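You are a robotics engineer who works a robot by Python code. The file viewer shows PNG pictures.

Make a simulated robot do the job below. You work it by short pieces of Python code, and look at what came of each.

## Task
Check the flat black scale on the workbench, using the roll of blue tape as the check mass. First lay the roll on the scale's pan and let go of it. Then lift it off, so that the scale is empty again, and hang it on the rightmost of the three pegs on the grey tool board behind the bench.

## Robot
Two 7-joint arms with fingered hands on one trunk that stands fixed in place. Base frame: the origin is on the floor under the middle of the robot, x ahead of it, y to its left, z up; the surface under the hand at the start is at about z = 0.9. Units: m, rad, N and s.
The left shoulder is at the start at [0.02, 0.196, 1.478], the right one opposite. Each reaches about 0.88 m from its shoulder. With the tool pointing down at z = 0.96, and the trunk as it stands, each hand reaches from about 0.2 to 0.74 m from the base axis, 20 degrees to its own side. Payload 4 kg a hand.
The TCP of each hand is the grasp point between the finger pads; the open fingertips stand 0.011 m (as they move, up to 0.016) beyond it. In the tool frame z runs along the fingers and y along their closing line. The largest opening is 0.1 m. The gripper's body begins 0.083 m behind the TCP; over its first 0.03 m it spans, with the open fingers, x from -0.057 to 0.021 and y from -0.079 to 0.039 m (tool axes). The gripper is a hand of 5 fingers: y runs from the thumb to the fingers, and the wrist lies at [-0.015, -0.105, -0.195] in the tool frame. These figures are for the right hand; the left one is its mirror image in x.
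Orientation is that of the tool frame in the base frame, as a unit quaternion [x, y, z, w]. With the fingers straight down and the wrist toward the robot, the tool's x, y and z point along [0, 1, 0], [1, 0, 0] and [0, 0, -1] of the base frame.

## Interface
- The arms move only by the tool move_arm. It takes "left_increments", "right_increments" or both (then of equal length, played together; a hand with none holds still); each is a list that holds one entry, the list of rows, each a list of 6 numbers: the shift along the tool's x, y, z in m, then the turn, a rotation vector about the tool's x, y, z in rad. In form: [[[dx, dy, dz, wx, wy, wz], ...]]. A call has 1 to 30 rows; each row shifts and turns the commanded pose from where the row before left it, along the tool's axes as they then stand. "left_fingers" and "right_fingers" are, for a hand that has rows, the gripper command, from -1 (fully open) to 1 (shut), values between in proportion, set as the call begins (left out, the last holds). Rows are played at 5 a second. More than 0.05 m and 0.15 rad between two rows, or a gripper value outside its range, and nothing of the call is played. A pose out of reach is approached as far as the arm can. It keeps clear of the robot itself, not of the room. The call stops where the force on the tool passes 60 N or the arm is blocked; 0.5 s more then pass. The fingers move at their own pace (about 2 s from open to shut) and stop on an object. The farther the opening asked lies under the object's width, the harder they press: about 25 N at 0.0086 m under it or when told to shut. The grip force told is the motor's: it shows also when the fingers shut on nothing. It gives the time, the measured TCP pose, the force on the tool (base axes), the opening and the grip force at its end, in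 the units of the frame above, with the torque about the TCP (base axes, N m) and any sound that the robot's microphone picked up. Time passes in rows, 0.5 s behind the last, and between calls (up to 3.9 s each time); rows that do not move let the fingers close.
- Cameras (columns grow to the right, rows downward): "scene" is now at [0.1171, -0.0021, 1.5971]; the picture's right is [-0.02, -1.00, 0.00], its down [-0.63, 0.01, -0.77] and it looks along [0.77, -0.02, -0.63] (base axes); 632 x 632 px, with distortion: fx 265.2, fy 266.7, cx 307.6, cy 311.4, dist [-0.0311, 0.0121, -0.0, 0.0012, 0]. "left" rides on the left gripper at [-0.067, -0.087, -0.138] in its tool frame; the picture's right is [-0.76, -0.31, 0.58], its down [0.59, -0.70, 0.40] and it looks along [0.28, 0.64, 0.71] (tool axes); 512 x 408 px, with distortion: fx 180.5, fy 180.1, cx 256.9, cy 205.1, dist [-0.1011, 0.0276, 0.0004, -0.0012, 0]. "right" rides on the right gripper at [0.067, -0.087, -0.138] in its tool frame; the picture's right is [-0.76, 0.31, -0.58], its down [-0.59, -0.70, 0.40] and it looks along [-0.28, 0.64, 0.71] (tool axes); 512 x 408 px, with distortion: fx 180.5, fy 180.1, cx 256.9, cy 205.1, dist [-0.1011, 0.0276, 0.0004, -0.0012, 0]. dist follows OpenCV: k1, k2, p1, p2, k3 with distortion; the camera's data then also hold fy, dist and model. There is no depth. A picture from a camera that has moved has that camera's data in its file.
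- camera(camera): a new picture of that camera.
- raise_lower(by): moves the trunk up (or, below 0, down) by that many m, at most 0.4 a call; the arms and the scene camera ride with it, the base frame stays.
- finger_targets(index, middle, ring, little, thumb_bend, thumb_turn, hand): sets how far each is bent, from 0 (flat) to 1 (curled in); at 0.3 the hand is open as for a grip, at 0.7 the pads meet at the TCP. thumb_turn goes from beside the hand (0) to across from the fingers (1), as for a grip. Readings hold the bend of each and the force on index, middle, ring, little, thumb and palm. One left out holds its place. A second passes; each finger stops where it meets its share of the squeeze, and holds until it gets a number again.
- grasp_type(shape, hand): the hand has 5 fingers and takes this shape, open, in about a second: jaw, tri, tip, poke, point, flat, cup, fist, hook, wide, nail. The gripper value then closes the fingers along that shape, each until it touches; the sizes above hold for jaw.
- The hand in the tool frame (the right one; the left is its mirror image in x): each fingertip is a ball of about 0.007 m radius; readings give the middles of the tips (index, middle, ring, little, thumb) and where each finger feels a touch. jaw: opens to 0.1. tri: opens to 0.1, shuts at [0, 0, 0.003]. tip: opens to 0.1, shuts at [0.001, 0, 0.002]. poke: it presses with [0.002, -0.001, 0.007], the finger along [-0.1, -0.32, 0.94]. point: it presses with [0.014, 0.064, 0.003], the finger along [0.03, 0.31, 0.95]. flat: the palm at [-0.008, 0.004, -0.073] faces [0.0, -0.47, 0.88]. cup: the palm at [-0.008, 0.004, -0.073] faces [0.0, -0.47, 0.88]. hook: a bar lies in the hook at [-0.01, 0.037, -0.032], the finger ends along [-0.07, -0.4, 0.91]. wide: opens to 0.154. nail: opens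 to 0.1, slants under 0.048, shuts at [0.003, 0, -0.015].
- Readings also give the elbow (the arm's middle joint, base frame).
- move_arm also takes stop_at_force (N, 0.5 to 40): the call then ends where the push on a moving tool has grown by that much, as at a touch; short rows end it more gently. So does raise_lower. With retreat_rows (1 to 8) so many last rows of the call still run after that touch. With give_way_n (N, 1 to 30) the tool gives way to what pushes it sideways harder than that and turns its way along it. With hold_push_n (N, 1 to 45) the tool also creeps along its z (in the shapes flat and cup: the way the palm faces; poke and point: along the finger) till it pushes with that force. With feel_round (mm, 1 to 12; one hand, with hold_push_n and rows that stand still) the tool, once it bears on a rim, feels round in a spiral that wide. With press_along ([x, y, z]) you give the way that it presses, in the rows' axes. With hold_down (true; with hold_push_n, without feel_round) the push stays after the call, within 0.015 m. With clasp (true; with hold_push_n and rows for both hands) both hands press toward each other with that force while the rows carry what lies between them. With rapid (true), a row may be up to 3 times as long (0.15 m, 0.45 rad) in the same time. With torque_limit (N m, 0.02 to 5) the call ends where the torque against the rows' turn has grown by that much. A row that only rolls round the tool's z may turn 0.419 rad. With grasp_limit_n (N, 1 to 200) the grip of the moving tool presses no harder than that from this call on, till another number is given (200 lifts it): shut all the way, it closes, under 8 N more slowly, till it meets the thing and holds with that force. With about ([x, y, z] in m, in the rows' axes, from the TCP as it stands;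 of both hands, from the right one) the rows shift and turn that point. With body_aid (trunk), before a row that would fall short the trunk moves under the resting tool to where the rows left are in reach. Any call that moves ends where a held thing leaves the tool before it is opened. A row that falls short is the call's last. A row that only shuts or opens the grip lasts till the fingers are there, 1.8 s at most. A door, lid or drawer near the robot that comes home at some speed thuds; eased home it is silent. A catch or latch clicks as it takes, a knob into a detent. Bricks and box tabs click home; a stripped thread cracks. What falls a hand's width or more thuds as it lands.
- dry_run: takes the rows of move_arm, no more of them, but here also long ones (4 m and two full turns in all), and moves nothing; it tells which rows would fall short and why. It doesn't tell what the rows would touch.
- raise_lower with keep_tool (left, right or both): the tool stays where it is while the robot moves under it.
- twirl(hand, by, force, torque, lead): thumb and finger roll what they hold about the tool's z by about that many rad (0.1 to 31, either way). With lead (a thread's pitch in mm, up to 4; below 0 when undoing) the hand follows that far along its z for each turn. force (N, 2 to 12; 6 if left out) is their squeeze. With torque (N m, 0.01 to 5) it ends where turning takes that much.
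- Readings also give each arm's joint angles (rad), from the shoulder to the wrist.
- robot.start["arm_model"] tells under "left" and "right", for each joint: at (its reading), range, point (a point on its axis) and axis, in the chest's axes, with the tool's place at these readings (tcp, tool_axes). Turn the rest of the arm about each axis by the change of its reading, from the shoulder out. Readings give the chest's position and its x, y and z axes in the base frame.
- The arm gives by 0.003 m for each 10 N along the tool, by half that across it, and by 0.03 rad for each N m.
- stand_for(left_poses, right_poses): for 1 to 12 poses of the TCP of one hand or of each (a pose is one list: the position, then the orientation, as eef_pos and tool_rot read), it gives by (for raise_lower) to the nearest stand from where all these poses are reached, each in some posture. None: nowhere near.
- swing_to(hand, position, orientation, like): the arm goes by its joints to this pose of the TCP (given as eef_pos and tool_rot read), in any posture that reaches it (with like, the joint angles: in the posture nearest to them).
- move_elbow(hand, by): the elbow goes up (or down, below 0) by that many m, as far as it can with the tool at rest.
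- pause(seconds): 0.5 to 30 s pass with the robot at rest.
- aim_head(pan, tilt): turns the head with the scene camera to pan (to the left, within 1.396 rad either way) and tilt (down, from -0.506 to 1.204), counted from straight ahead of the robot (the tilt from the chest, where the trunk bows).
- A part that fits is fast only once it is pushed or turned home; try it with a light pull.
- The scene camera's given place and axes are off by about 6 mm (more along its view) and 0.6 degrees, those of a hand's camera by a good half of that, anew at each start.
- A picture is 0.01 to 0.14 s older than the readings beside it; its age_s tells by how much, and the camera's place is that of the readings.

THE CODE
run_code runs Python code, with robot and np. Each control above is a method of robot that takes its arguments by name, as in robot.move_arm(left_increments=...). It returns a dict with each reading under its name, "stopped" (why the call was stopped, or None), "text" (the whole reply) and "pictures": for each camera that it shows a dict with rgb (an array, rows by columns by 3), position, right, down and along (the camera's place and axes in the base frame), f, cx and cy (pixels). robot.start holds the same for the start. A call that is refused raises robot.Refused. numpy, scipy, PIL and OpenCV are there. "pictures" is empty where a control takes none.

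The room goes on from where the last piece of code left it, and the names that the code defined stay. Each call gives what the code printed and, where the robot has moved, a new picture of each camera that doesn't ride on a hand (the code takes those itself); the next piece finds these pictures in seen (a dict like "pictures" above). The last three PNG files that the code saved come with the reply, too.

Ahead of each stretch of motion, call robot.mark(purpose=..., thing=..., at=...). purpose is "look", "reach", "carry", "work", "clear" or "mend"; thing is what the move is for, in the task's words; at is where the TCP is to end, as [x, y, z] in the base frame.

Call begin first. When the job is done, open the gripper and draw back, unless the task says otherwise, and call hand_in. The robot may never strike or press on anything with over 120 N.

Request:
begin()

```text
The code runs in /workdir/runs/start0.
time_s: 0.0
left_eef_pos: [0.4045, 0.2591, 1.5791]
left_tool_rot: [0.707, 0.707, 0.0, 0.0]
left_ft_force: [-0.3, 0.1, 0.1]
left_moment: [-0.01, 0.03, 0.03]
left_grip_width: 0.1
left_grip_force: 0.1
left_shape: jaw
left_bend: [0.3, 0.3, 0.3, 0.3, 0.3, 0.98]
left_finger forces: [0.0, 0.1, 0.1, 0.0, 0.1, 0.0]
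left_fingertips: [[-0.0059, 0.0546, 0.0003], [0.0112, 0.0569, 0.0037], [0.028, 0.0584, -0.0007], [0.0433, 0.0523, -0.0211], [-0.0004, -0.0582, 0.0037]]
left_joint angles: [-0.054, 2.197, 0.667, 1.981, 1.958, -1.274, 0.756]
left_elbow: [0.0547, 0.4615, 1.6904]
right_eef_pos: [0.6022, -0.1419, 1.5931]
right_tool_rot: [0.707, 0.707, 0.001, 0.0]
right_ft_force: [-0.6, 0.7, -1.1]
right_moment: [0.0, 0.04, -0.02]
right_grip_width: 0.1
right_grip_force: 0.1
right_shape: jaw
right_bend: [0.3, 0.3, 0.3, 0.3, 0.3, 0.98]
right_finger forces: [0.0, 0.0, 0.0, 0.0, 0.0, 0.0]
right_fingertips: [[0.0062, 0.0547, 0.0009], [-0.0113, 0.0571, 0.0038], [-0.0277, 0.0567, 0.0], [-0.0426, 0.0534, -0.021], [-0.0003, -0.0586, 0.0033]]
right_joint angles: [2.157, 0.536, -1.578, 1.264, -1.609, 1.518, -2.412]
right_elbow: [0.2776, -0.344, 1.6477]
trunk travel left (down, up): [-0.675, 0.072]
chest position: [0.002, -0.0006, 1.4768]
chest axes: [[1.0, -0.0001, -0.0016], [0.0001, 1.0, -0.0001], [0.0016, 0.0, 1.0]]
head pan, tilt: [-0.023, 0.684]
at 0 s; pictures: scene
```

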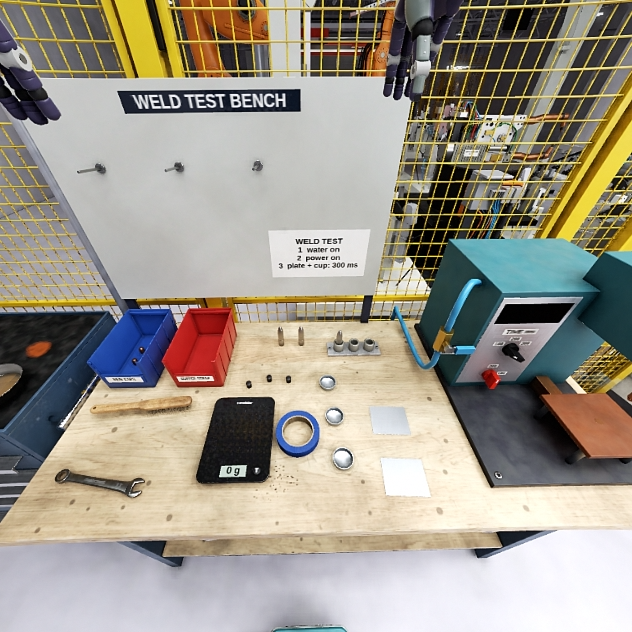

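```python
import numpy as np, cv2
from PIL import Image
s=robot.start
print(s.keys())
p=s['pictures']['scene']
print({k:v for k,v in p.items() if k!='rgb'})
print(s['arm_model'])
im=p['rgb']
Image.fromarray(im[370:510,180:380]).resize((1200,840),Image.BICUBIC).save('a.png')
Image.fromarray(im[130:210,60:300]).resize((1440,480),Image.BICUBIC).save('b.png')
Image.fromarray(im).resize((1264,1264),Image.BICUBIC).save('c.png')
```

```text
dict_keys(['stopped', 'text', 'time_s', 'left_eef_pos', 'left_tool_rot', 'left_ft_force', 'left_moment', 'left_grip_width', 'left_grip_force', 'left_shape', 'left_bend', 'left_finger forces', 'left_fingertips', 'left_joint angles', 'left_elbow', 'right_eef_pos', 'right_tool_rot', 'right_ft_force', 'right_moment', 'right_grip_width', 'right_grip_force', 'right_shape', 'right_bend', 'right_finger forces', 'right_fingertips', 'right_joint angles', 'right_elbow', 'trunk travel left (down, up)', 'chest position', 'chest axes', 'head pan, tilt', 'pictures', 'arm_model'])
{'position': array([ 0.1171, -0.0021,  1.5971]), 'right': array([-2.310e-02, -9.997e-01,  1.000e-04]), 'down': array([-0.632 ,  0.0145, -0.7748]), 'along': array([ 0.7746, -0.0179, -0.6322]), 'f': 265.2, 'cx': 307.6, 'cy': 311.4, 'fy': 266.7, 'dist': array([-0.0311,  0.0121, -0.    ,  0.0012,  0.    ]), 'model': 'radial', 'age_s': 0.09}
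{'left': {'at': [-0.05358, 2.19824, 0.66619, 1.98095, 1.95843, -1.27322, 0.7559], 'range': [[-1.15192, 2.96706], [-0.40143, 2.56563], [-2.56563, 2.56563], [0.03491, 2.51327], [-2.86234, 2.86234], [-2.00713, 2.00713], [-3.00197, 3.00197]], 'point': [[0.0194, 0.1251, 0.0003], [0.0194, 0.1961, 0.0003], [0.0226, 0.2795, 0.0607], [0.0548, 0.4629, 0.2154], [0.1397, 0.4146, 0.2562], [0.2974, 0.2734, 0.2963], [0.3306, 0.2735, 0.2524]], 'axis': [[0.0, -1.0, -0.0001], [0.9986, 0.0, -0.0531], [-0.0312, -0.8095, -0.5862], [0.5833, 0.4615, -0.6684], [-0.7319, 0.6555, -0.1861], [-0.5466, -0.7279, -0.4141], [-0.6036, -0.0003, 0.7973]], 'slides': [False, False, False, False, False, False, False], 'tcp': [0.403, 0.2585, 0.1016], 'tool_axes': [[-0.0004, 1.0, 0.0], [1.0, 0.0004, 0.0023], [0.0023, 0.0, -1.0]]}, 'right': {'at': [2.15688, 0.53582, -1.57865, 1.26309, -1.60919, 1.51791, -2.41135], 'range': [[-1.15192, 2.96706], [-0.40143, 2.56563], [-2.56563, 2.56563], [0.03491, 2.51327], [-2.86234, 2.86234], [-2.00713, 2.00713], [-3.00197, 3.00197]], 'point': [[0.0194, -0.1253, 0.0003], [0.0194, -0.1963, 0.0003], [0.0932, -0.2488, 0.0493], [0.2783, -0.3453, 0.172], [0.3586, -0.3006, 0.2245], [0.4935, -0.1574, 0.3122], [0.5267, -0.1574, 0.2683]], 'axis': [[0.0, -1.0, -0.0001], [0.5534, 0.0, -0.8329], [0.7162, -0.5105, 0.4758], [-0.55, 0.0066, 0.8351], [0.6262, 0.6649, 0.4072], [-0.531, 0.7461, -0.4017], [0.6031, -0.0002, -0.7977]], 'slides': [False, False, False, False, False, False, False], 'tcp': [0.599, -0.1424, 0.1174], 'tool_axes': [[0.0014, 1.0, 0.0009], [1.0, -0.0014, 0.0016], [0.0016, 0.0008, -1.0]]}}
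at 0 s; pictures: a.png, b.png, c.png
```

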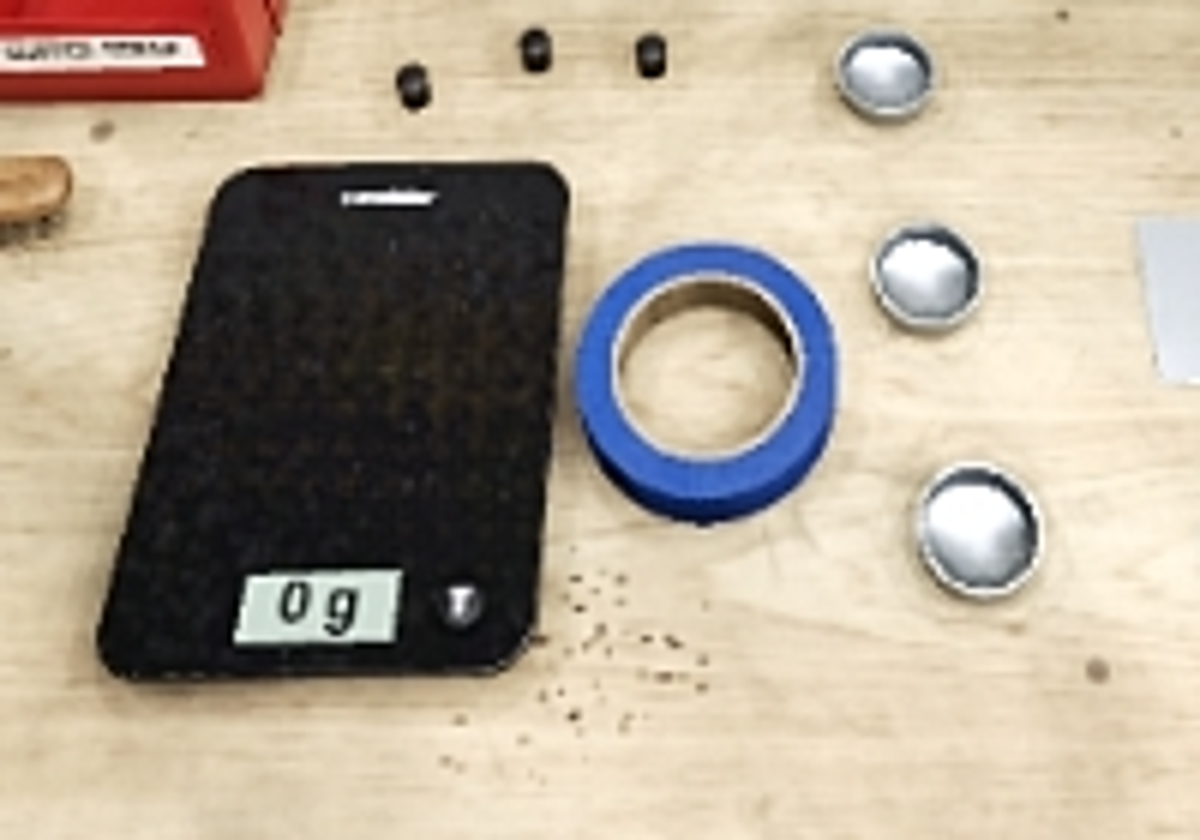

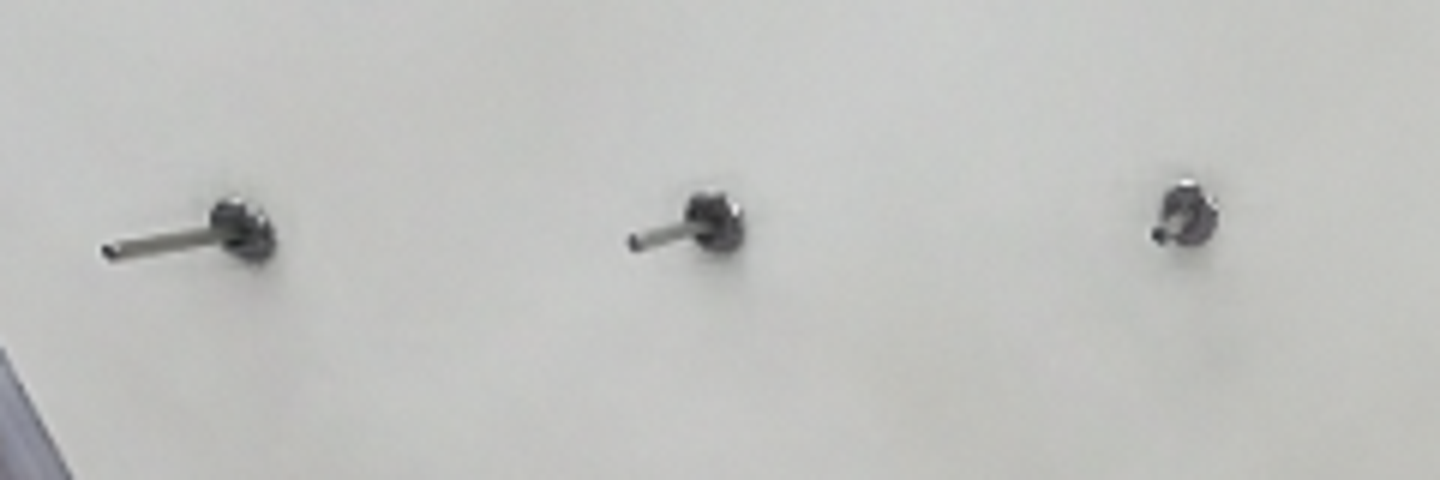

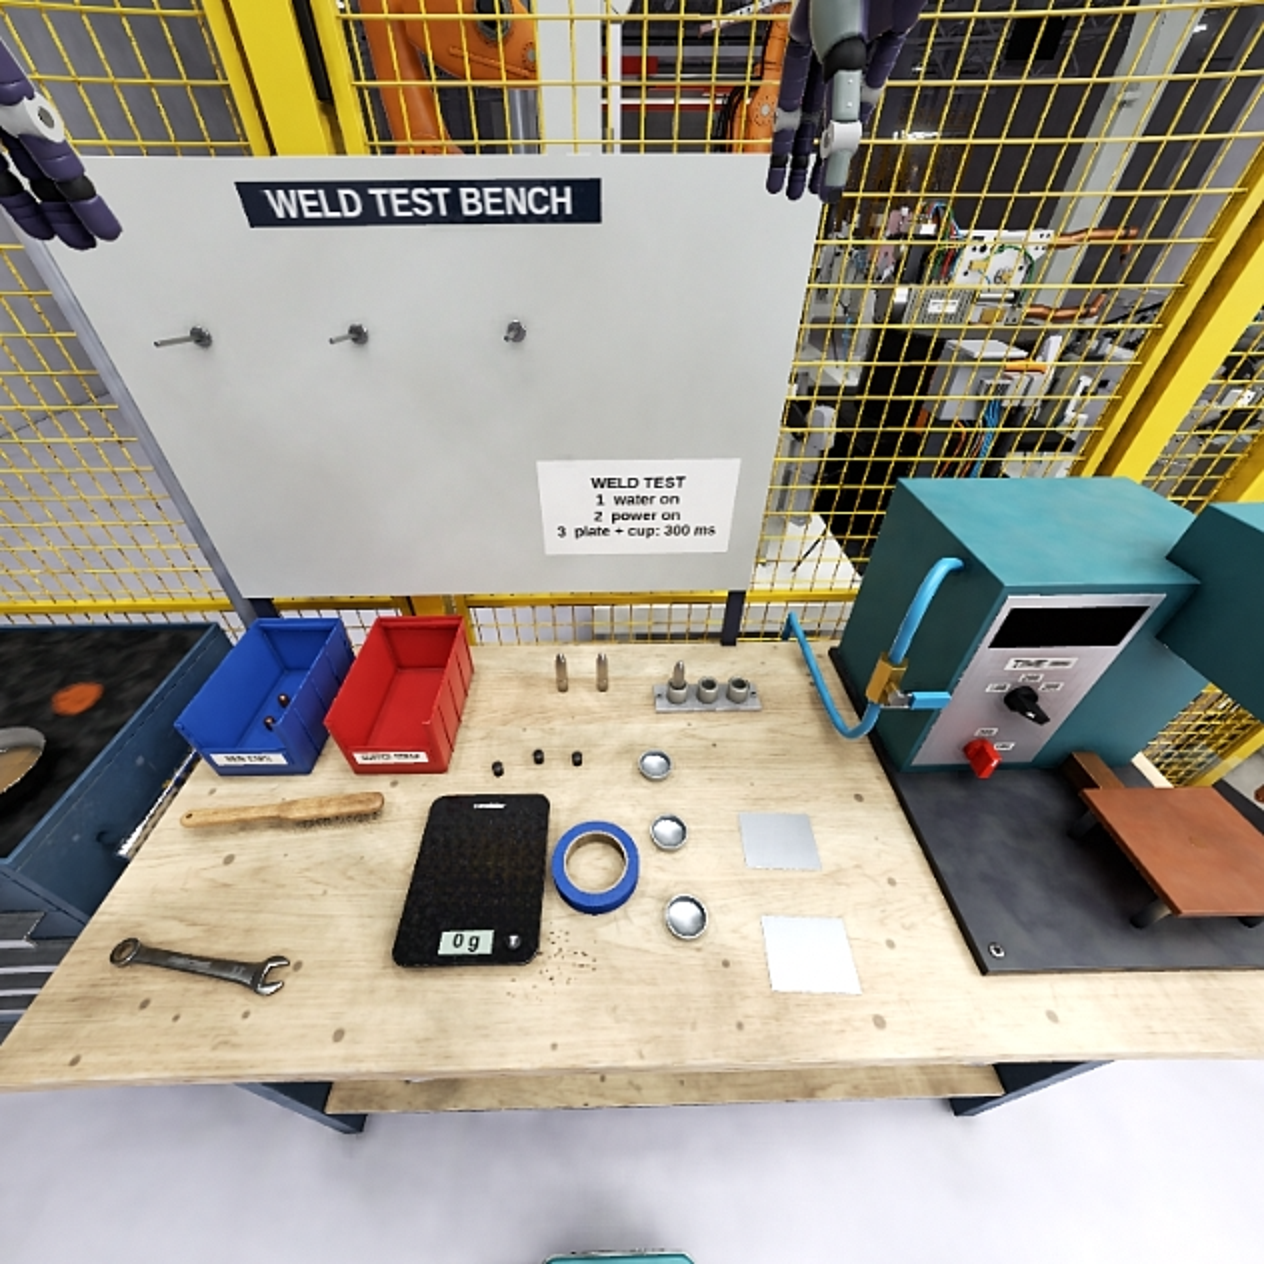

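```python
P0={}
for c in ['scene','left','right']:
    r=robot.camera(camera=c)
    P0[c]=r['pictures'][c]
    print(c,{k:v for k,v in P0[c].items() if k!='rgb'})
for c in ['left','right']:
    Image.fromarray(P0[c]['rgb']).resize((1280,1020),Image.BICUBIC).save(c+'.png')
```

```text
scene {'position': array([ 0.1171, -0.0021,  1.5971]), 'right': array([-2.310e-02, -9.997e-01,  1.000e-04]), 'down': array([-0.632 ,  0.0145, -0.7748]), 'along': array([ 0.7746, -0.0179, -0.6322]), 'f': 265.2, 'cx': 307.6, 'cy': 311.4, 'fy': 266.7, 'dist': array([-0.0311,  0.0121, -0.    ,  0.0012,  0.    ]), 'model': 'radial', 'age_s': 0.09}
left {'position': array([0.3197, 0.1927, 1.7159]), 'right': array([-0.3074, -0.7575, -0.5759]), 'down': array([-0.7035,  0.5884, -0.3986]), 'along': array([ 0.6408,  0.2826, -0.7138]), 'f': 180.5, 'cx': 256.9, 'cy': 205.1, 'fy': 180.1, 'dist': array([-0.1011,  0.0276,  0.0004, -0.0012,  0.    ]), 'model': 'radial', 'age_s': 0.118}
right {'position': array([ 0.5148, -0.0753,  1.7312]), 'right': array([ 0.306 , -0.7577,  0.5765]), 'down': array([-0.703 , -0.5882, -0.3997]), 'along': array([ 0.6418, -0.283 , -0.7127]), 'f': 180.5, 'cx': 256.9, 'cy': 205.1, 'fy': 180.1, 'dist': array([-0.1011,  0.0276,  0.0004, -0.0012,  0.    ]), 'model': 'radial', 'age_s': 0.092}
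at 0 s; pictures: left.png, right.png
```

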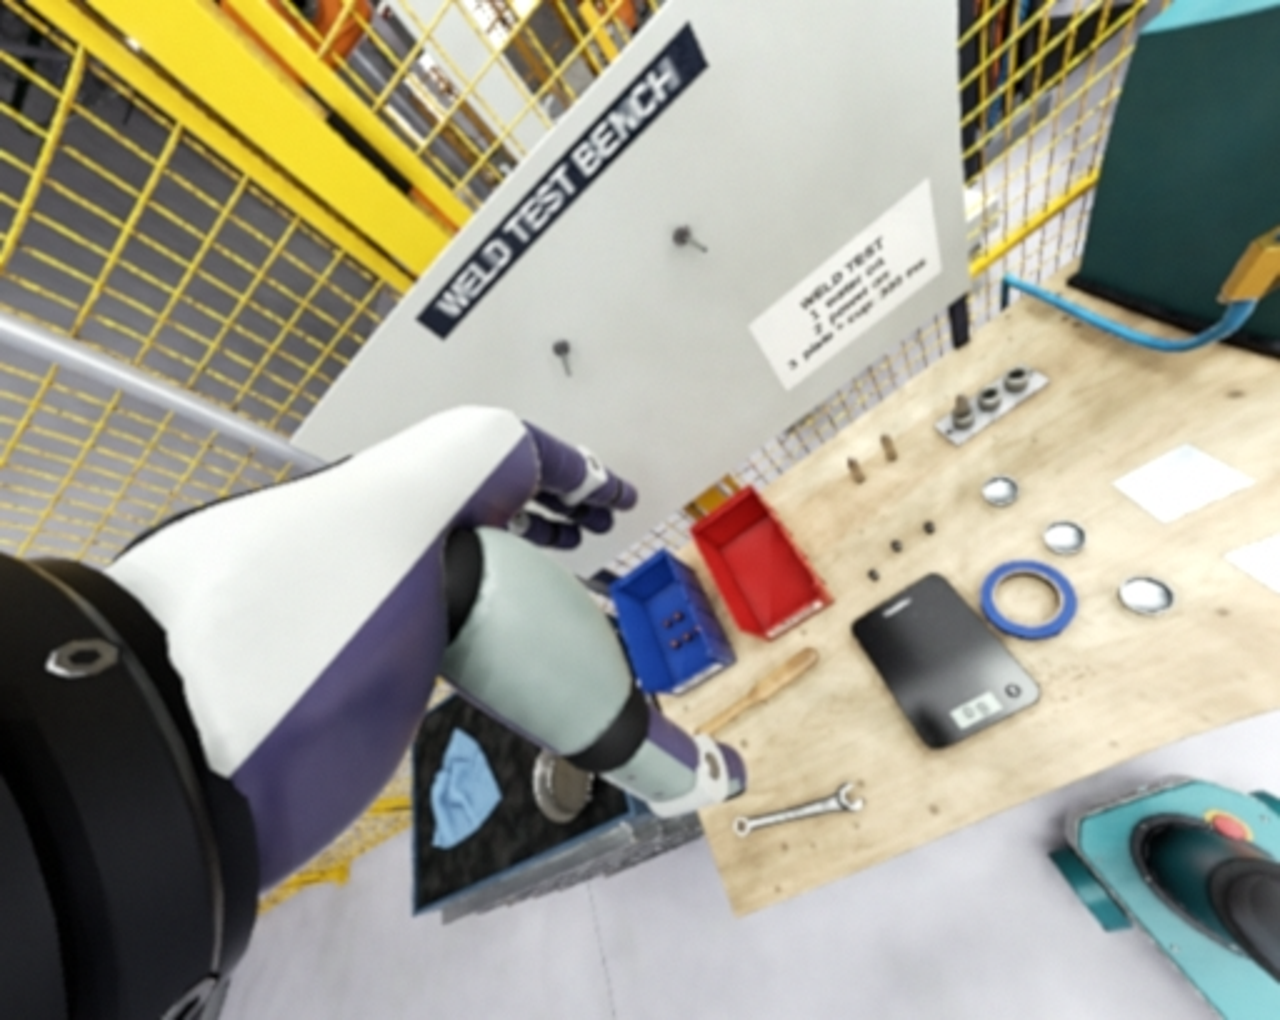

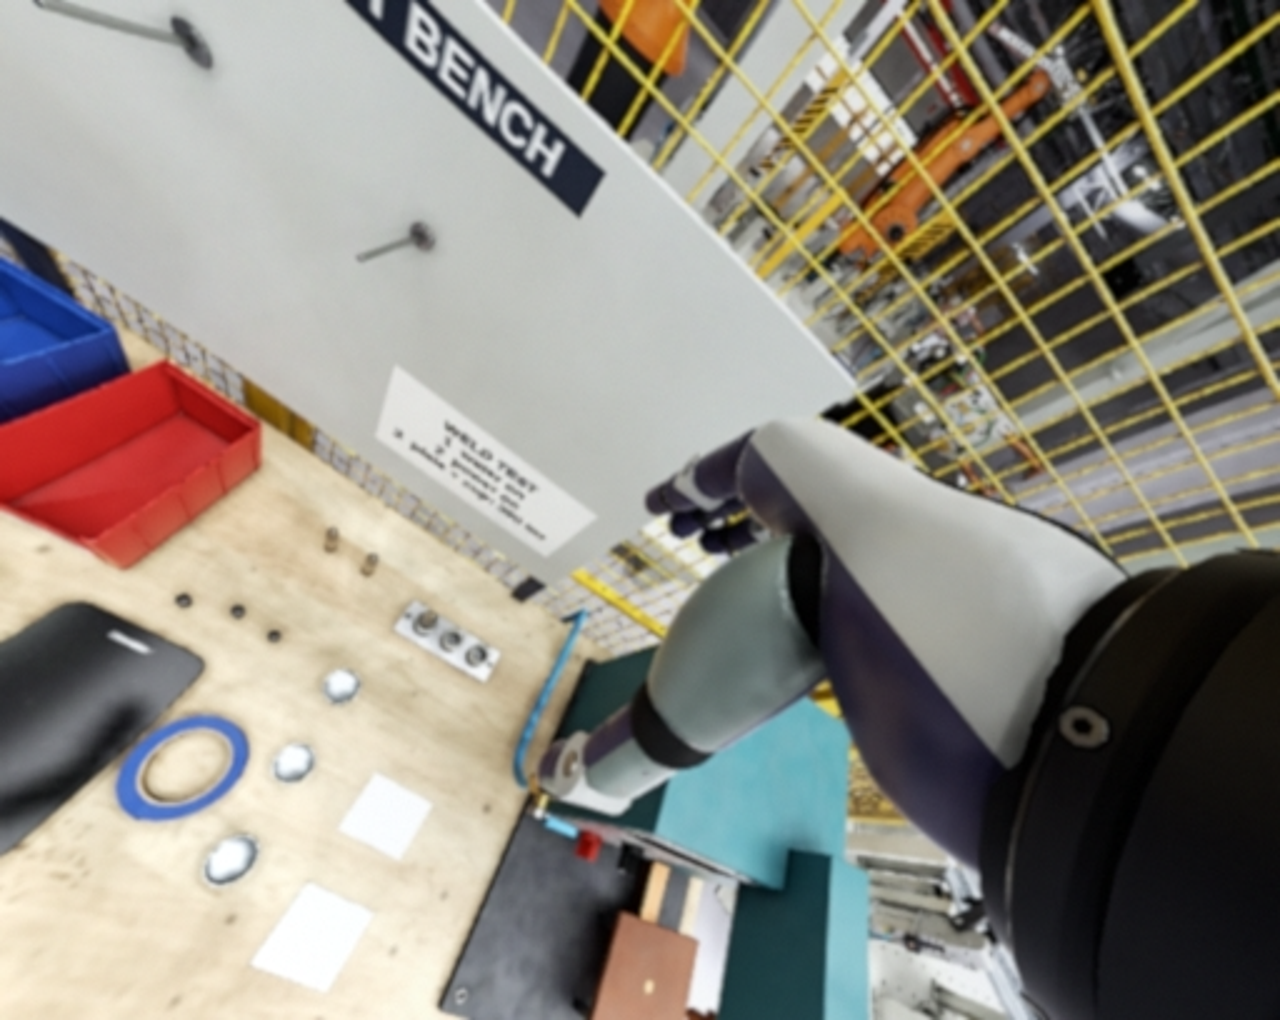

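```python
from scipy.spatial.transform import Rotation as Rot
def Kmat(p): return np.array([[p['f'],0,p['cx']],[0,p['fy'],p['cy']],[0,0,1.]])
def Rc(p):
    R=np.array([p['right'],p['down'],p['along']]).T
    U,_,V=np.linalg.svd(R); return U@V
def ray(p,u,v):
    x=cv2.undistortPointsIter(np.array([[[u,v]]],float),Kmat(p),np.array(p['dist'],float),None,None,(3,100,1e-10))[0,0]
    d=Rc(p)@np.array([x[0],x[1],1]); return np.array(p['position'],float),d/np.linalg.norm(d)
def proj(p,X):
    X=np.atleast_2d(X).astype(float)
    Xc=(X-p['position'])@Rc(p)
    uv,_=cv2.projectPoints(Xc,np.zeros(3),np.zeros(3),Kmat(p),np.array(p['dist'],float))
    return uv[:,0]
def tri(obs):
    A=np.zeros((3,3));b=np.zeros(3);rs=[]
    for p,u,v in obs:
        o,d=ray(p,u,v);M=np.eye(3)-np.outer(d,d);A+=M;b+=M@o;rs.append((o,M))
    X=np.linalg.solve(A,b)
    return X,[round(float(np.linalg.norm(M@(X-o))),4) for o,M in rs]
def onz(p,u,v,z):
    o,d=ray(p,u,v);return o+d*(z-o[2])/d[2]
def crop(p,u0,v0,u1,v1,k,name=None,pts=None,grid=10):
    from PIL import ImageDraw
    im=Image.fromarray(p['rgb'][v0:v1,u0:u1]).resize(((u1-u0)*k,(v1-v0)*k),Image.BICUBIC)
    d=ImageDraw.Draw(im)
    if grid:
        for u in range((u0//grid+1)*grid,u1,grid):
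            x=(u-u0+.5)*k;d.line([x,0,x,8],fill=(255,0,0));d.text((x+2,8),str(u),fill=(255,0,0))
        for v in range((v0//grid+1)*grid,v1,grid):
            y=(v-v0+.5)*k;d.line([0,y,8,y],fill=(255,0,0));d.text((10,y-4),str(v),fill=(255,0,0))
    if pts is not None:
        for u,v in pts:
            x=(u-u0+.5)*k;y=(v-v0+.5)*k;d.ellipse([x-1.5,y-1.5,x+1.5,y+1.5],fill=(255,0,255))
    if name: im.save(name)
    return im
def side(ims,name):
    W=sum(i.width for i in ims);H=max(i.height for i in ims);o=Image.new('RGB',(W,H));x=0
    for i in ims:o.paste(i,(x,0));x+=i.width
    o.save(name)
S,L,Rr=P0['scene'],P0['left'],P0['right']
side([crop(S,240,150,275,185,14),crop(L,258,78,293,113,14),crop(Rr,138,78,180,113,14)],'a.png')
side([crop(S,160,150,195,185,14),crop(L,208,125,243,160,14),crop(Rr,8,0,92,35,7)],'b.png')
side([crop(S,268,400,328,465,9),crop(L,382,212,442,267,9),crop(Rr,40,278,105,338,9)],'c.png')
```

```text
at 0 s; pictures: a.png, b.png, c.png
```

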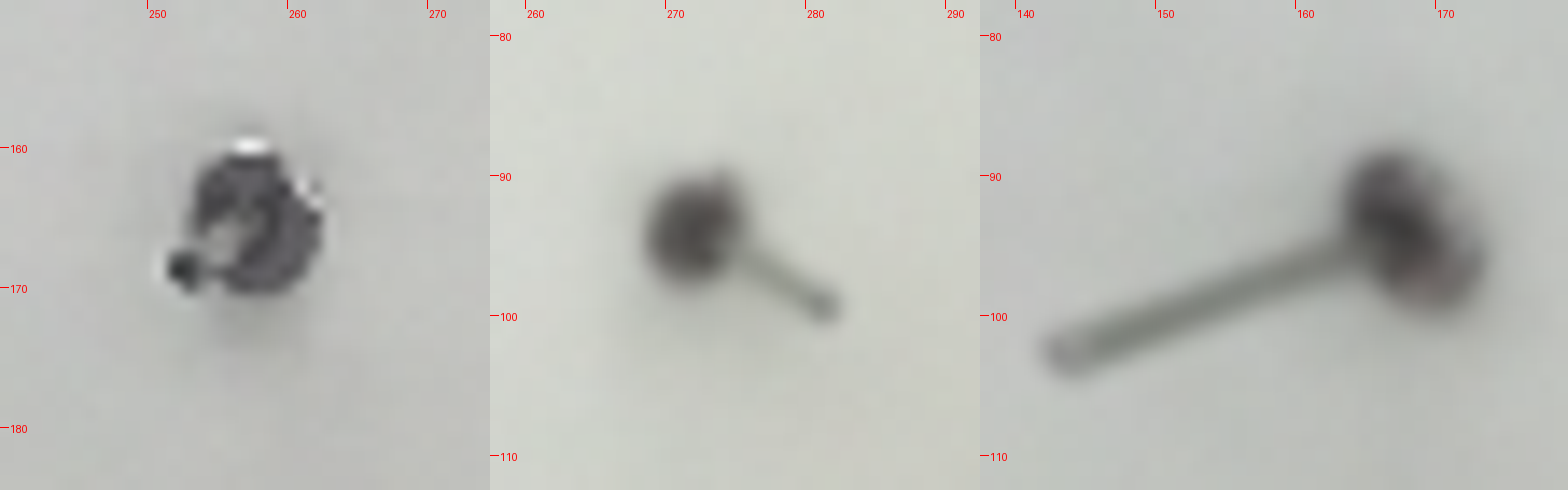

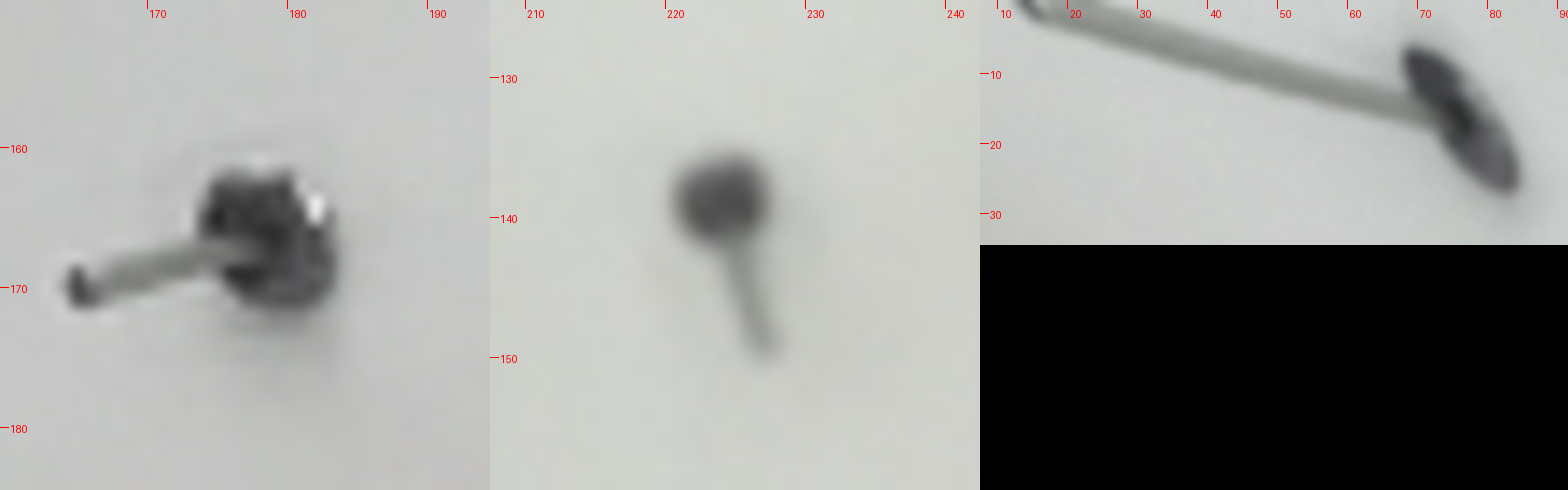

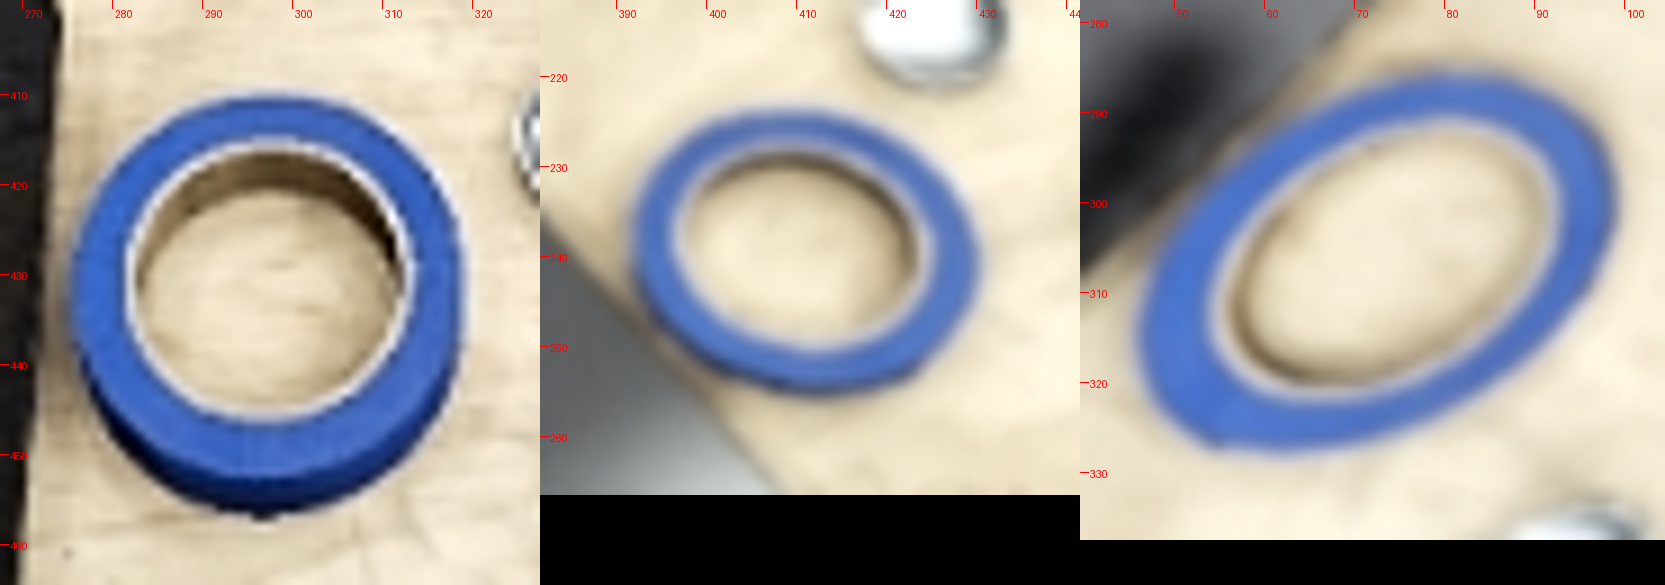

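```python
print('peg base',tri([(S,257.6,165.3),(L,272,94.2),(Rr,168,94.3)]))
print('peg tip',tri([(S,252.4,168.7),(L,281.4,99.4),(Rr,143.6,102.6)]))
print('peg2 base',tri([(S,178.5,166.6),(L,224,138.7),(Rr,76.3,16.5)]))
print('peg2 tip',tri([(S,165,170),(L,227.1,149.3),(Rr,14.5,0.5)]))
print('roll',tri([(S,297.4,430.4),(L,410.6,238.7),(Rr,73.5,305.7)]))
def f(u,v): return ((u+.5)/2.5-.5,(v+.5)/2.5-.5)
def g(u,v): return ((u+.5)/2-.5,(v+.5)/2-.5)
for n,a,b,c in [('cap1',(497,768),(873,574),(183,600)),('cap2',(538,757),(896,546),(237,611)),('cap3',(577,758),(929,527),(274,636)),
 ('cup1',(654,764),(999,490),(341,686)),('cup2',(669,831),(1064,537),(293,762)),('cup3',(686,915),(1145,594),(231,860)),
 ('plateTL',(738,813),(1113,483),(379,771)),('plateTR',(808,814),(1187,443),(432,807)),('plateBR',(822,869),(1255,482),(401,859)),('plateBL',(746,868),(1166,523),(338,828)),
 ('signTL',(537,461),(749,325),(395,366)),('signTR',(741,458),(928,178),(598,517)),('signBR',(728,551),(942,271),(546,557)),('signBL',(546,555),(788,391),(375,434)),
 ('titleTR',(601,178),(689,22),(606,174)),('titleBR',(602,222),(708,66),(580,217)),('logo',(490,805),(897,607),(129,642))]:
    print(n,tri([(S,*g(*a)),(L,*f(*b)),(Rr,*f(*c))]))
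```

```text
peg base (array([0.85896449, 0.10772537, 1.4592923 ]), [0.0041, 0.0039, 0.0036])
peg tip (array([0.78416015, 0.1078168 , 1.46692931]), [0.003, 0.0024, 0.003])
peg2 base (array([0.86174261, 0.30483672, 1.45860763]), [0.0037, 0.0019, 0.0041])
peg2 tip (array([0.7852649 , 0.30529468, 1.46533627]), [0.0045, 0.0019, 0.0051])
roll (array([0.44941657, 0.01992685, 0.93638754]), [0.0035, 0.0011, 0.0043])
cap1 (array([0.60259373, 0.16759075, 0.92354603]), [0.0012, 0.0002, 0.0012])
cap2 (array([0.62295429, 0.1087191 , 0.9210956 ]), [0.0024, 0.0009, 0.0018])
cap3 (array([0.61831734, 0.0485295 , 0.92292227]), [0.0027, 0.0011, 0.0019])
cup1 (array([ 0.60394566, -0.06858163,  0.92437852]), [0.0029, 0.0009, 0.0021])
cup2 (array([ 0.49529864, -0.07909388,  0.92323284]), [0.0044, 0.0013, 0.0041])
cup3 (array([ 0.38611087, -0.08930974,  0.92360822]), [0.0038, 0.0007, 0.0033])
plateTL (array([ 0.52811335, -0.18461902,  0.90840889]), [0.0024, 0.0028, 0.0037])
plateTR (array([ 0.51799113, -0.27836013,  0.91875084]), [0.0043, 0.0019, 0.0025])
plateBR (array([ 0.44419618, -0.27740723,  0.90819474]), [0.0042, 0.0015, 0.0035])
plateBL (array([ 0.44835963, -0.17860012,  0.91029586]), [0.0026, 0.0018, 0.0042])
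signTL (array([0.85858793, 0.09578277, 1.29318548]), [0.002, 0.0024, 0.0021])
signTR (array([ 0.85826515, -0.19673022,  1.29398651]), [0.0053, 0.0038, 0.0016])
signBR (array([ 0.85848306, -0.19762385,  1.13777736]), [0.006, 0.0035, 0.0028])
signBL (array([0.86321348, 0.09738516, 1.13350817]), [0.0023, 0.0021, 0.0025])
titleTR (array([ 8.57012887e-01, -6.07302184e-04,  1.60600099e+00]), [0.0058, 0.0046, 0.004])
titleBR (array([ 8.58597090e-01, -6.19105247e-04,  1.56875511e+00]), [0.005, 0.0042, 0.0031])
logo (array([0.53512822, 0.16853628, 0.9303476 ]), [0.0032, 0.0016, 0.0022])
at 0 s; pictures: none, as the robot has not moved
```

```python
def circ(c,r,z,n=48):
    a=np.linspace(0,2*np.pi,n,endpoint=False);return np.c_[c[0]+r*np.cos(a),c[1]+r*np.sin(a),np.full(n,z)]
for z in [0.935]:
    for n,uv in [('outL',(275.5,431)),('outR',(319.3,431)),('outFar',(298,410)),('outNear',(296.7,452.5)),('inL',(282.7,430.5)),('inR',(312.3,430.5)),('inFar',(297.8,416.2)),('inNear',(297,445.2))]:
        print(n,onz(S,*uv,z).round(4))
for z in [0.905,0.91,0.915]: print(z,onz(S,296.7,456.8,z).round(4),onz(S,297.6,420.6,z).round(4))
def h(u,v): return (180+(u+.5)/6-.5,370+(v+.5)/6-.5)
for n,uv in [('TL',(220,165)),('TR',(572,162)),('BR',(530,672)),('BL',(90,678)),('dispTL',(245,572)),('dispBR',(397,640)),('btn',(460,603)),('logo',(390,197))]:
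    print(n,onz(S,*h(*uv),0.928).round(4))
side([crop(S,190,390,280,495,7),crop(L,335,222,425,305,7)],'a.png')
side([crop(Rr,0,232,90,345,8)],'b.png')
```

```text
outL [0.4489 0.0725 0.935 ]
outR [ 0.4466 -0.0395  0.935 ]
outFar [0.5064 0.0152 0.935 ]
outNear [0.3948 0.0179 0.935 ]
inL [0.4499 0.0542 0.935 ]
inR [ 0.4483 -0.0217  0.935 ]
inFar [0.4883 0.0156 0.935 ]
inNear [0.4121 0.0173 0.935 ]
0.905 [0.3971 0.0187 0.905 ] [0.4922 0.0169 0.905 ]
0.91 [0.395  0.0186 0.91  ] [0.4895 0.0168 0.91  ]
0.915 [0.393  0.0184 0.915 ] [0.4867 0.0166 0.915 ]
TL [0.5552 0.2509 0.928 ]
TR [0.5539 0.0819 0.928 ]
BR [0.3357 0.0826 0.928 ]
BL [0.3362 0.2479 0.928 ]
dispTL [0.3727 0.1978 0.928 ]
dispBR [0.3475 0.1343 0.928 ]
btn [0.3601 0.1118 0.928 ]
logo [0.5367 0.1664 0.928 ]
at 0 s; pictures: a.png, b.png
```

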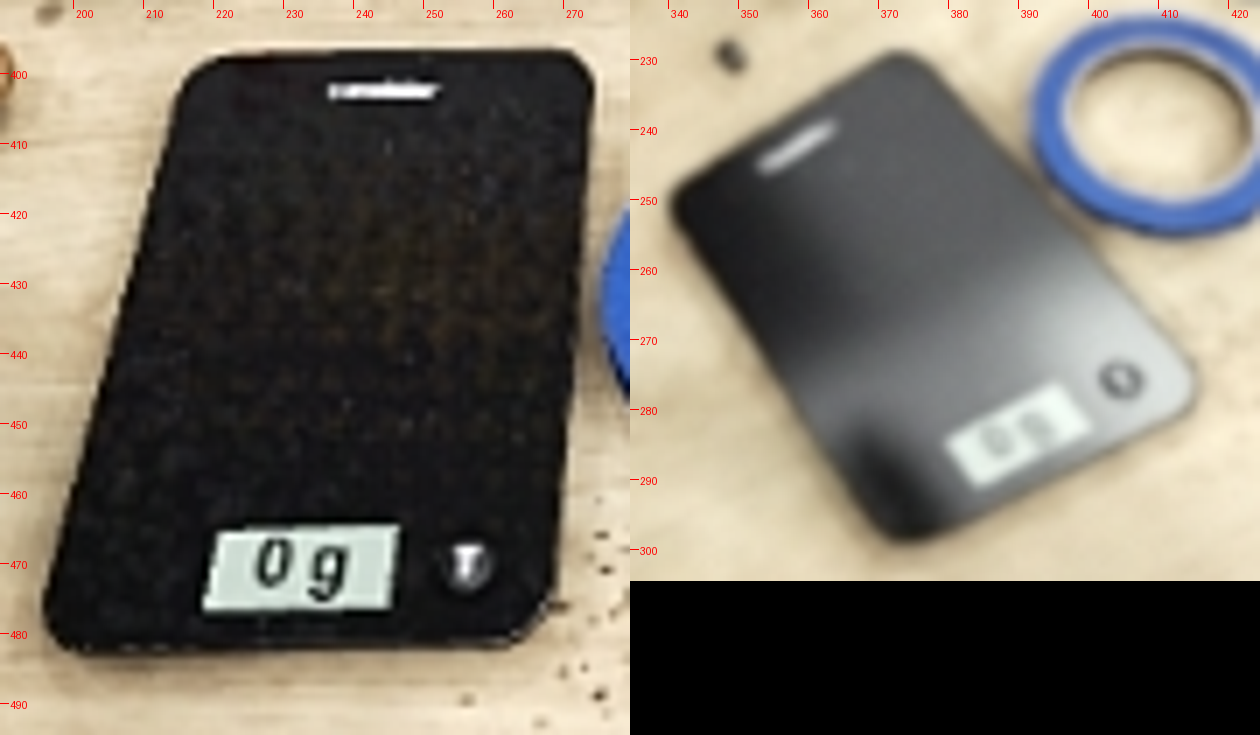

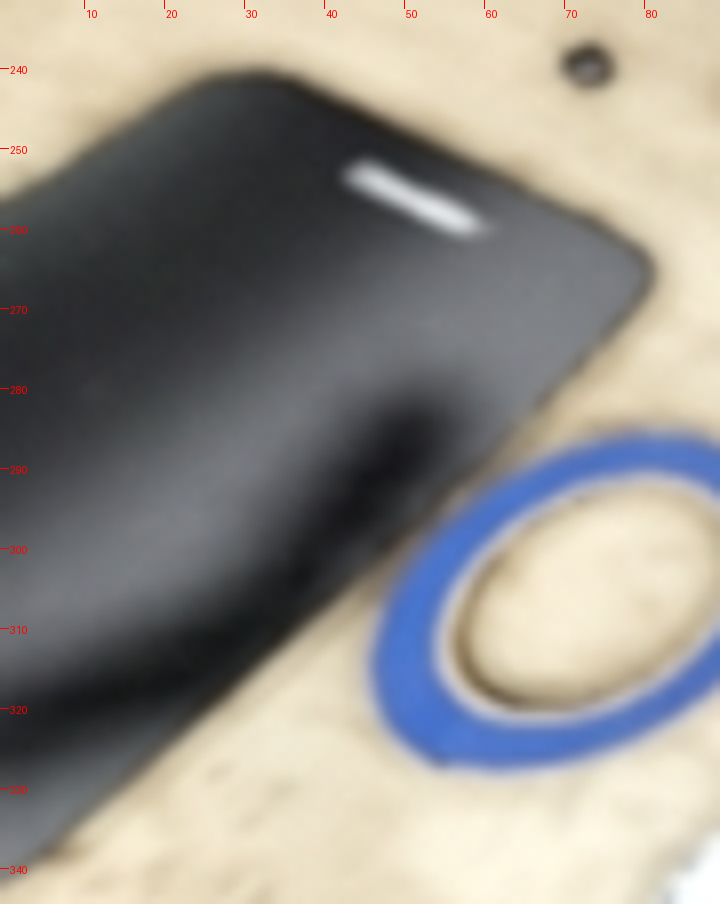

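```python
from scipy.spatial.transform import Slerp
last=robot.start
def pose(r=None,h='left'):
    r=r or last
    return np.array(r[h+'_eef_pos'],float),Rot.from_quat(r[h+'_tool_rot'])
def rows_from(p,R,poses):
    rows=[]
    for q,Q in poses:
        q=np.array(q,float)
        rows.append([float(x) for x in np.r_[R.inv().apply(q-p),(R.inv()*Q).as_rotvec()]])
        p,R=q,Q
    return rows
RD=Rot.from_matrix(np.array([[0,1,0],[1,0,0],[0,0,-1]]).T)
def RF(pitch=90,roll=0,yaw=0):
    return Rot.from_euler('z',yaw,degrees=True)*Rot.from_euler('y',-pitch,degrees=True)*RD*Rot.from_euler('z',roll,degrees=True)
print(RF().as_matrix().round(2))
p,R=pose()
for roll in [0,30,60,-30]:
    way=[([0.449,0.012,1.03],RD),([0.449,0.012,0.922],RD),([0.449,0.012,0.98],RD),([0.465,0.16,0.98],RD),([0.465,0.16,0.94],RD),([0.48,0.16,1.05],RD),([0.72,0.108,1.44],RF(90,roll)),([0.83,0.108,1.44],RF(90,roll)),([0.83,0.108,1.42],RF(90,roll))]
    print(roll,RF(90,roll).apply([0.015,-0.105,-0.195]).round(3),robot.dry_run(left_increments=[rows_from(p,R,way)])['text'])
```

```text
[[ 0.  0.  1.]
 [ 1.  0.  0.]
 [ 0.  1. -0.]]
0 [-0.195  0.015 -0.105] left hand would fall short: row 1, 2, 3, 4, 5, 6, 7, 8, 9 (row 1: joint 1, 2 at its end (1 is at the shoulder); short by 0.191 m and 0.0 rad; another posture of the arm reaches the last pose; with body_aid the robot looks for a place from which the rows are in reach)
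left fingertips at the last pose, as now bent (base frame): [[0.83, 0.102, 1.475], [0.834, 0.119, 1.477], [0.83, 0.136, 1.478], [0.809, 0.151, 1.473], [0.833, 0.108, 1.362]]
30 [-0.195  0.065 -0.083] left hand would fall short: row 1, 2, 3, 4, 5, 6, 7, 8, 9 (row 1: joint 1, 2 at its end (1 is at the shoulder); short by 0.191 m and 0.0 rad; another posture of the arm reaches the last pose; with body_aid the robot looks for a place from which the rows are in reach)
left fingertips at the last pose, as now bent (base frame): [[0.83, 0.075, 1.465], [0.834, 0.089, 1.475], [0.83, 0.103, 1.484], [0.809, 0.118, 1.488], [0.833, 0.137, 1.37]]
60 [-0.195  0.098 -0.04 ] left hand would fall short: row 1, 2, 3, 4, 5, 6, 7, 8, 9 (row 1: joint 1, 2 at its end (1 is at the shoulder); short by 0.191 m and 0.0 rad; another posture of the arm reaches the last pose; with body_aid the robot looks for a place from which the rows are in reach)
left fingertips at the last pose, as now bent (base frame): [[0.83, 0.057, 1.442], [0.834, 0.064, 1.458], [0.83, 0.071, 1.473], [0.809, 0.083, 1.484], [0.833, 0.158, 1.391]]
-30 [-0.195 -0.04  -0.098] left hand would fall short: row 1, 2, 3, 4, 5, 6, 7, 8, 9 (row 1: joint 1, 2 at its end (1 is at the shoulder); short by 0.191 m and 0.0 rad; another posture of the arm reaches the last pose; with body_aid the robot looks for a place from which the rows are in reach)
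left fingertips at the last pose, as now bent (base frame): [[0.83, 0.13, 1.471], [0.834, 0.146, 1.464], [0.83, 0.161, 1.456], [0.809, 0.171, 1.445], [0.833, 0.079, 1.37]]
at 0 s; pictures: scene
```

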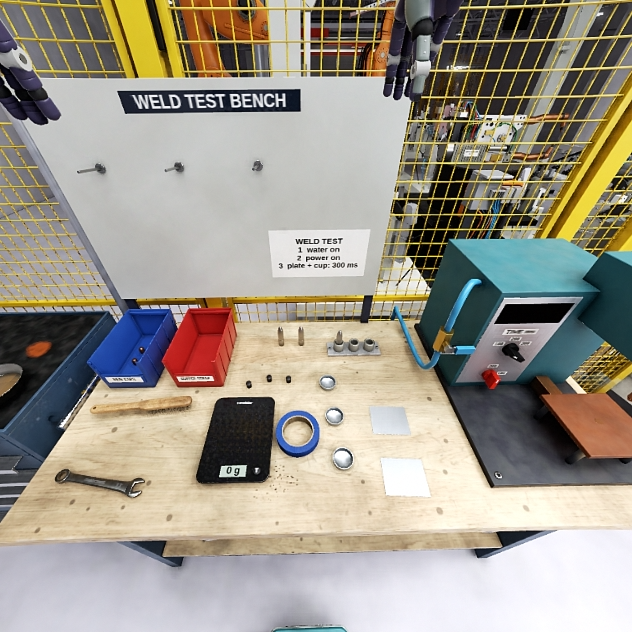

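```python
from scipy.optimize import least_squares
AM=s['arm_model']
CH=np.array(s['chest position']);CA=np.array(s['chest axes']).T
def fk(q,h='left',ch=None):
    m=AM[h];R=np.eye(3);t=np.zeros(3);pts=[]
    ch=CH if ch is None else ch
    for i in range(7):
        a=np.array(m['axis'][i]);a=a/np.linalg.norm(a);c=np.array(m['point'][i])
        pts.append(R@c+t)
        Ri=Rot.from_rotvec(a*(q[i]-m['at'][i])).as_matrix()
        t=R@(c-Ri@c)+t;R=R@Ri
    P=CA@(R@np.array(m['tcp'])+t)+ch
    T=CA@R@np.array(m['tool_axes']).T
    return P,Rot.from_matrix(T),np.array(pts)@CA.T+ch
def ik(P,Q,q0,h='left',w=0.01,qref=None,ch=None):
    rg=np.array(AM[h]['range']);qref=q0 if qref is None else qref
    def r(q):
        p,R,_=fk(q,h,ch);return np.r_[(p-P)*3,(R*Q.inv()).as_rotvec(),w*(q-qref)]
    o=least_squares(r,np.clip(q0,rg[:,0]+.03,rg[:,1]-.03),bounds=(rg[:,0]+.02,rg[:,1]-.02))
    e=r(o.x);return o.x,np.linalg.norm(e[:3])/3,np.linalg.norm(e[3:6])
print(fk(s['left_joint angles'])[0],fk(s['left_joint angles'])[2].round(3))
rng=np.random.default_rng(0)
np.set_printoptions(suppress=True,linewidth=170,precision=4)
for hnd in ['left','right']:
  rg=np.array(AM[hnd]['range'])
  for nm,P,Q in [('roll',[0.449,0.012,0.93],RD),('peg',[0.83,0.108,1.43],RF())]:
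    print(hnd,nm);out=[]
    for k in range(16):
        q,e1,e2=ik(np.array(P),Q,rng.uniform(rg[:,0],rg[:,1]),hnd,w=0.001)
        if e1<0.002 and e2<0.01: out.append(np.r_[q,fk(q,hnd)[2][3]])
    for o in sorted(out,key=lambda o:o[-1]): print(o.round(2))
print(robot.stand_for(left_poses=[[0.449,0.012,0.922,*RD.as_quat()],[0.83,0.108,1.43,*RF().as_quat()]])['text'])
```

```text
[0.40513206 0.25800624 1.57768669] [[0.021 0.124 1.477]
 [0.021 0.195 1.477]
 [0.025 0.279 1.537]
 [0.057 0.463 1.692]
 [0.142 0.414 1.732]
 [0.3   0.273 1.773]
 [0.333 0.273 1.729]]
left roll
[-0.07 -0.38 -0.1   1.59 -0.45 -0.91  0.11  0.03  0.06  1.16]
[ 0.45  0.36 -1.16  1.59 -0.05 -1.18  1.2   0.17  0.29  1.18]
[ 0.73  0.42 -1.55  1.59  0.1  -1.17  1.52  0.24  0.31  1.23]
[ 1.15  0.31 -2.14  1.59 -2.84  1.09 -1.15  0.32  0.27  1.32]
[ 1.15  0.31 -2.14  1.59 -2.84  1.09 -1.15  0.32  0.27  1.32]
[ 1.24  0.24 -2.28  1.59  0.35 -1.05  2.12  0.34  0.25  1.35]
left peg
[ 0.99 -0.   -0.32  0.75  0.61  0.55 -0.43  0.32  0.19  1.31]
[ 0.99  0.01 -0.36  0.75 -2.47 -0.56  2.68  0.32  0.19  1.31]
[ 1.04  0.1  -0.65  0.75  1.06  0.65 -0.59  0.33  0.21  1.32]
[ 1.08 -0.38  0.8   0.75 -1.09  0.66  0.3   0.32  0.09  1.34]
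[ 1.08 -0.38  0.8   0.75  2.05 -0.66 -2.84  0.32  0.09  1.34]
[ 1.15  0.2  -1.04  0.75 -1.65 -0.79  2.49  0.34  0.24  1.35]
[ 1.3   0.25 -1.49  0.75 -1.26 -0.96  2.51  0.35  0.25  1.39]
[ 1.59  0.14 -2.38  0.75 -0.54 -1.22  2.74  0.36  0.22  1.46]
[ 1.61 -0.35  2.48  0.75  0.66 -1.18 -2.98  0.35  0.1   1.47]
right roll
[ 0.14  0.05 -0.67  1.55  2.84  1.12 -2.39  0.09 -0.2   1.14]
[-0.06 -0.38 -0.16  1.55 -0.51 -0.92  0.2   0.03 -0.06  1.16]
[ 0.33  0.23 -0.98  1.55 -0.15 -1.18  1.05  0.15 -0.25  1.16]
[ 0.55  0.33 -1.3   1.55 -0.01 -1.21  1.32  0.2  -0.28  1.2 ]
[ 0.98  0.31 -1.9   1.55  0.24 -1.16  1.79  0.29 -0.28  1.28]
[ 1.14  0.24 -2.13  1.55  0.33 -1.1   1.99  0.32 -0.25  1.32]
[ 1.18  0.21 -2.19  1.55 -2.79  1.09 -1.1   0.33 -0.25  1.33]
[ 1.21  0.19 -2.24  1.55  0.37 -1.07  2.09  0.33 -0.24  1.34]
[ 1.36  0.04 -2.49  1.55 -2.68  0.98 -0.82  0.35 -0.19  1.38]
right peg
by: -0.1
at 0 s; pictures: scene
```

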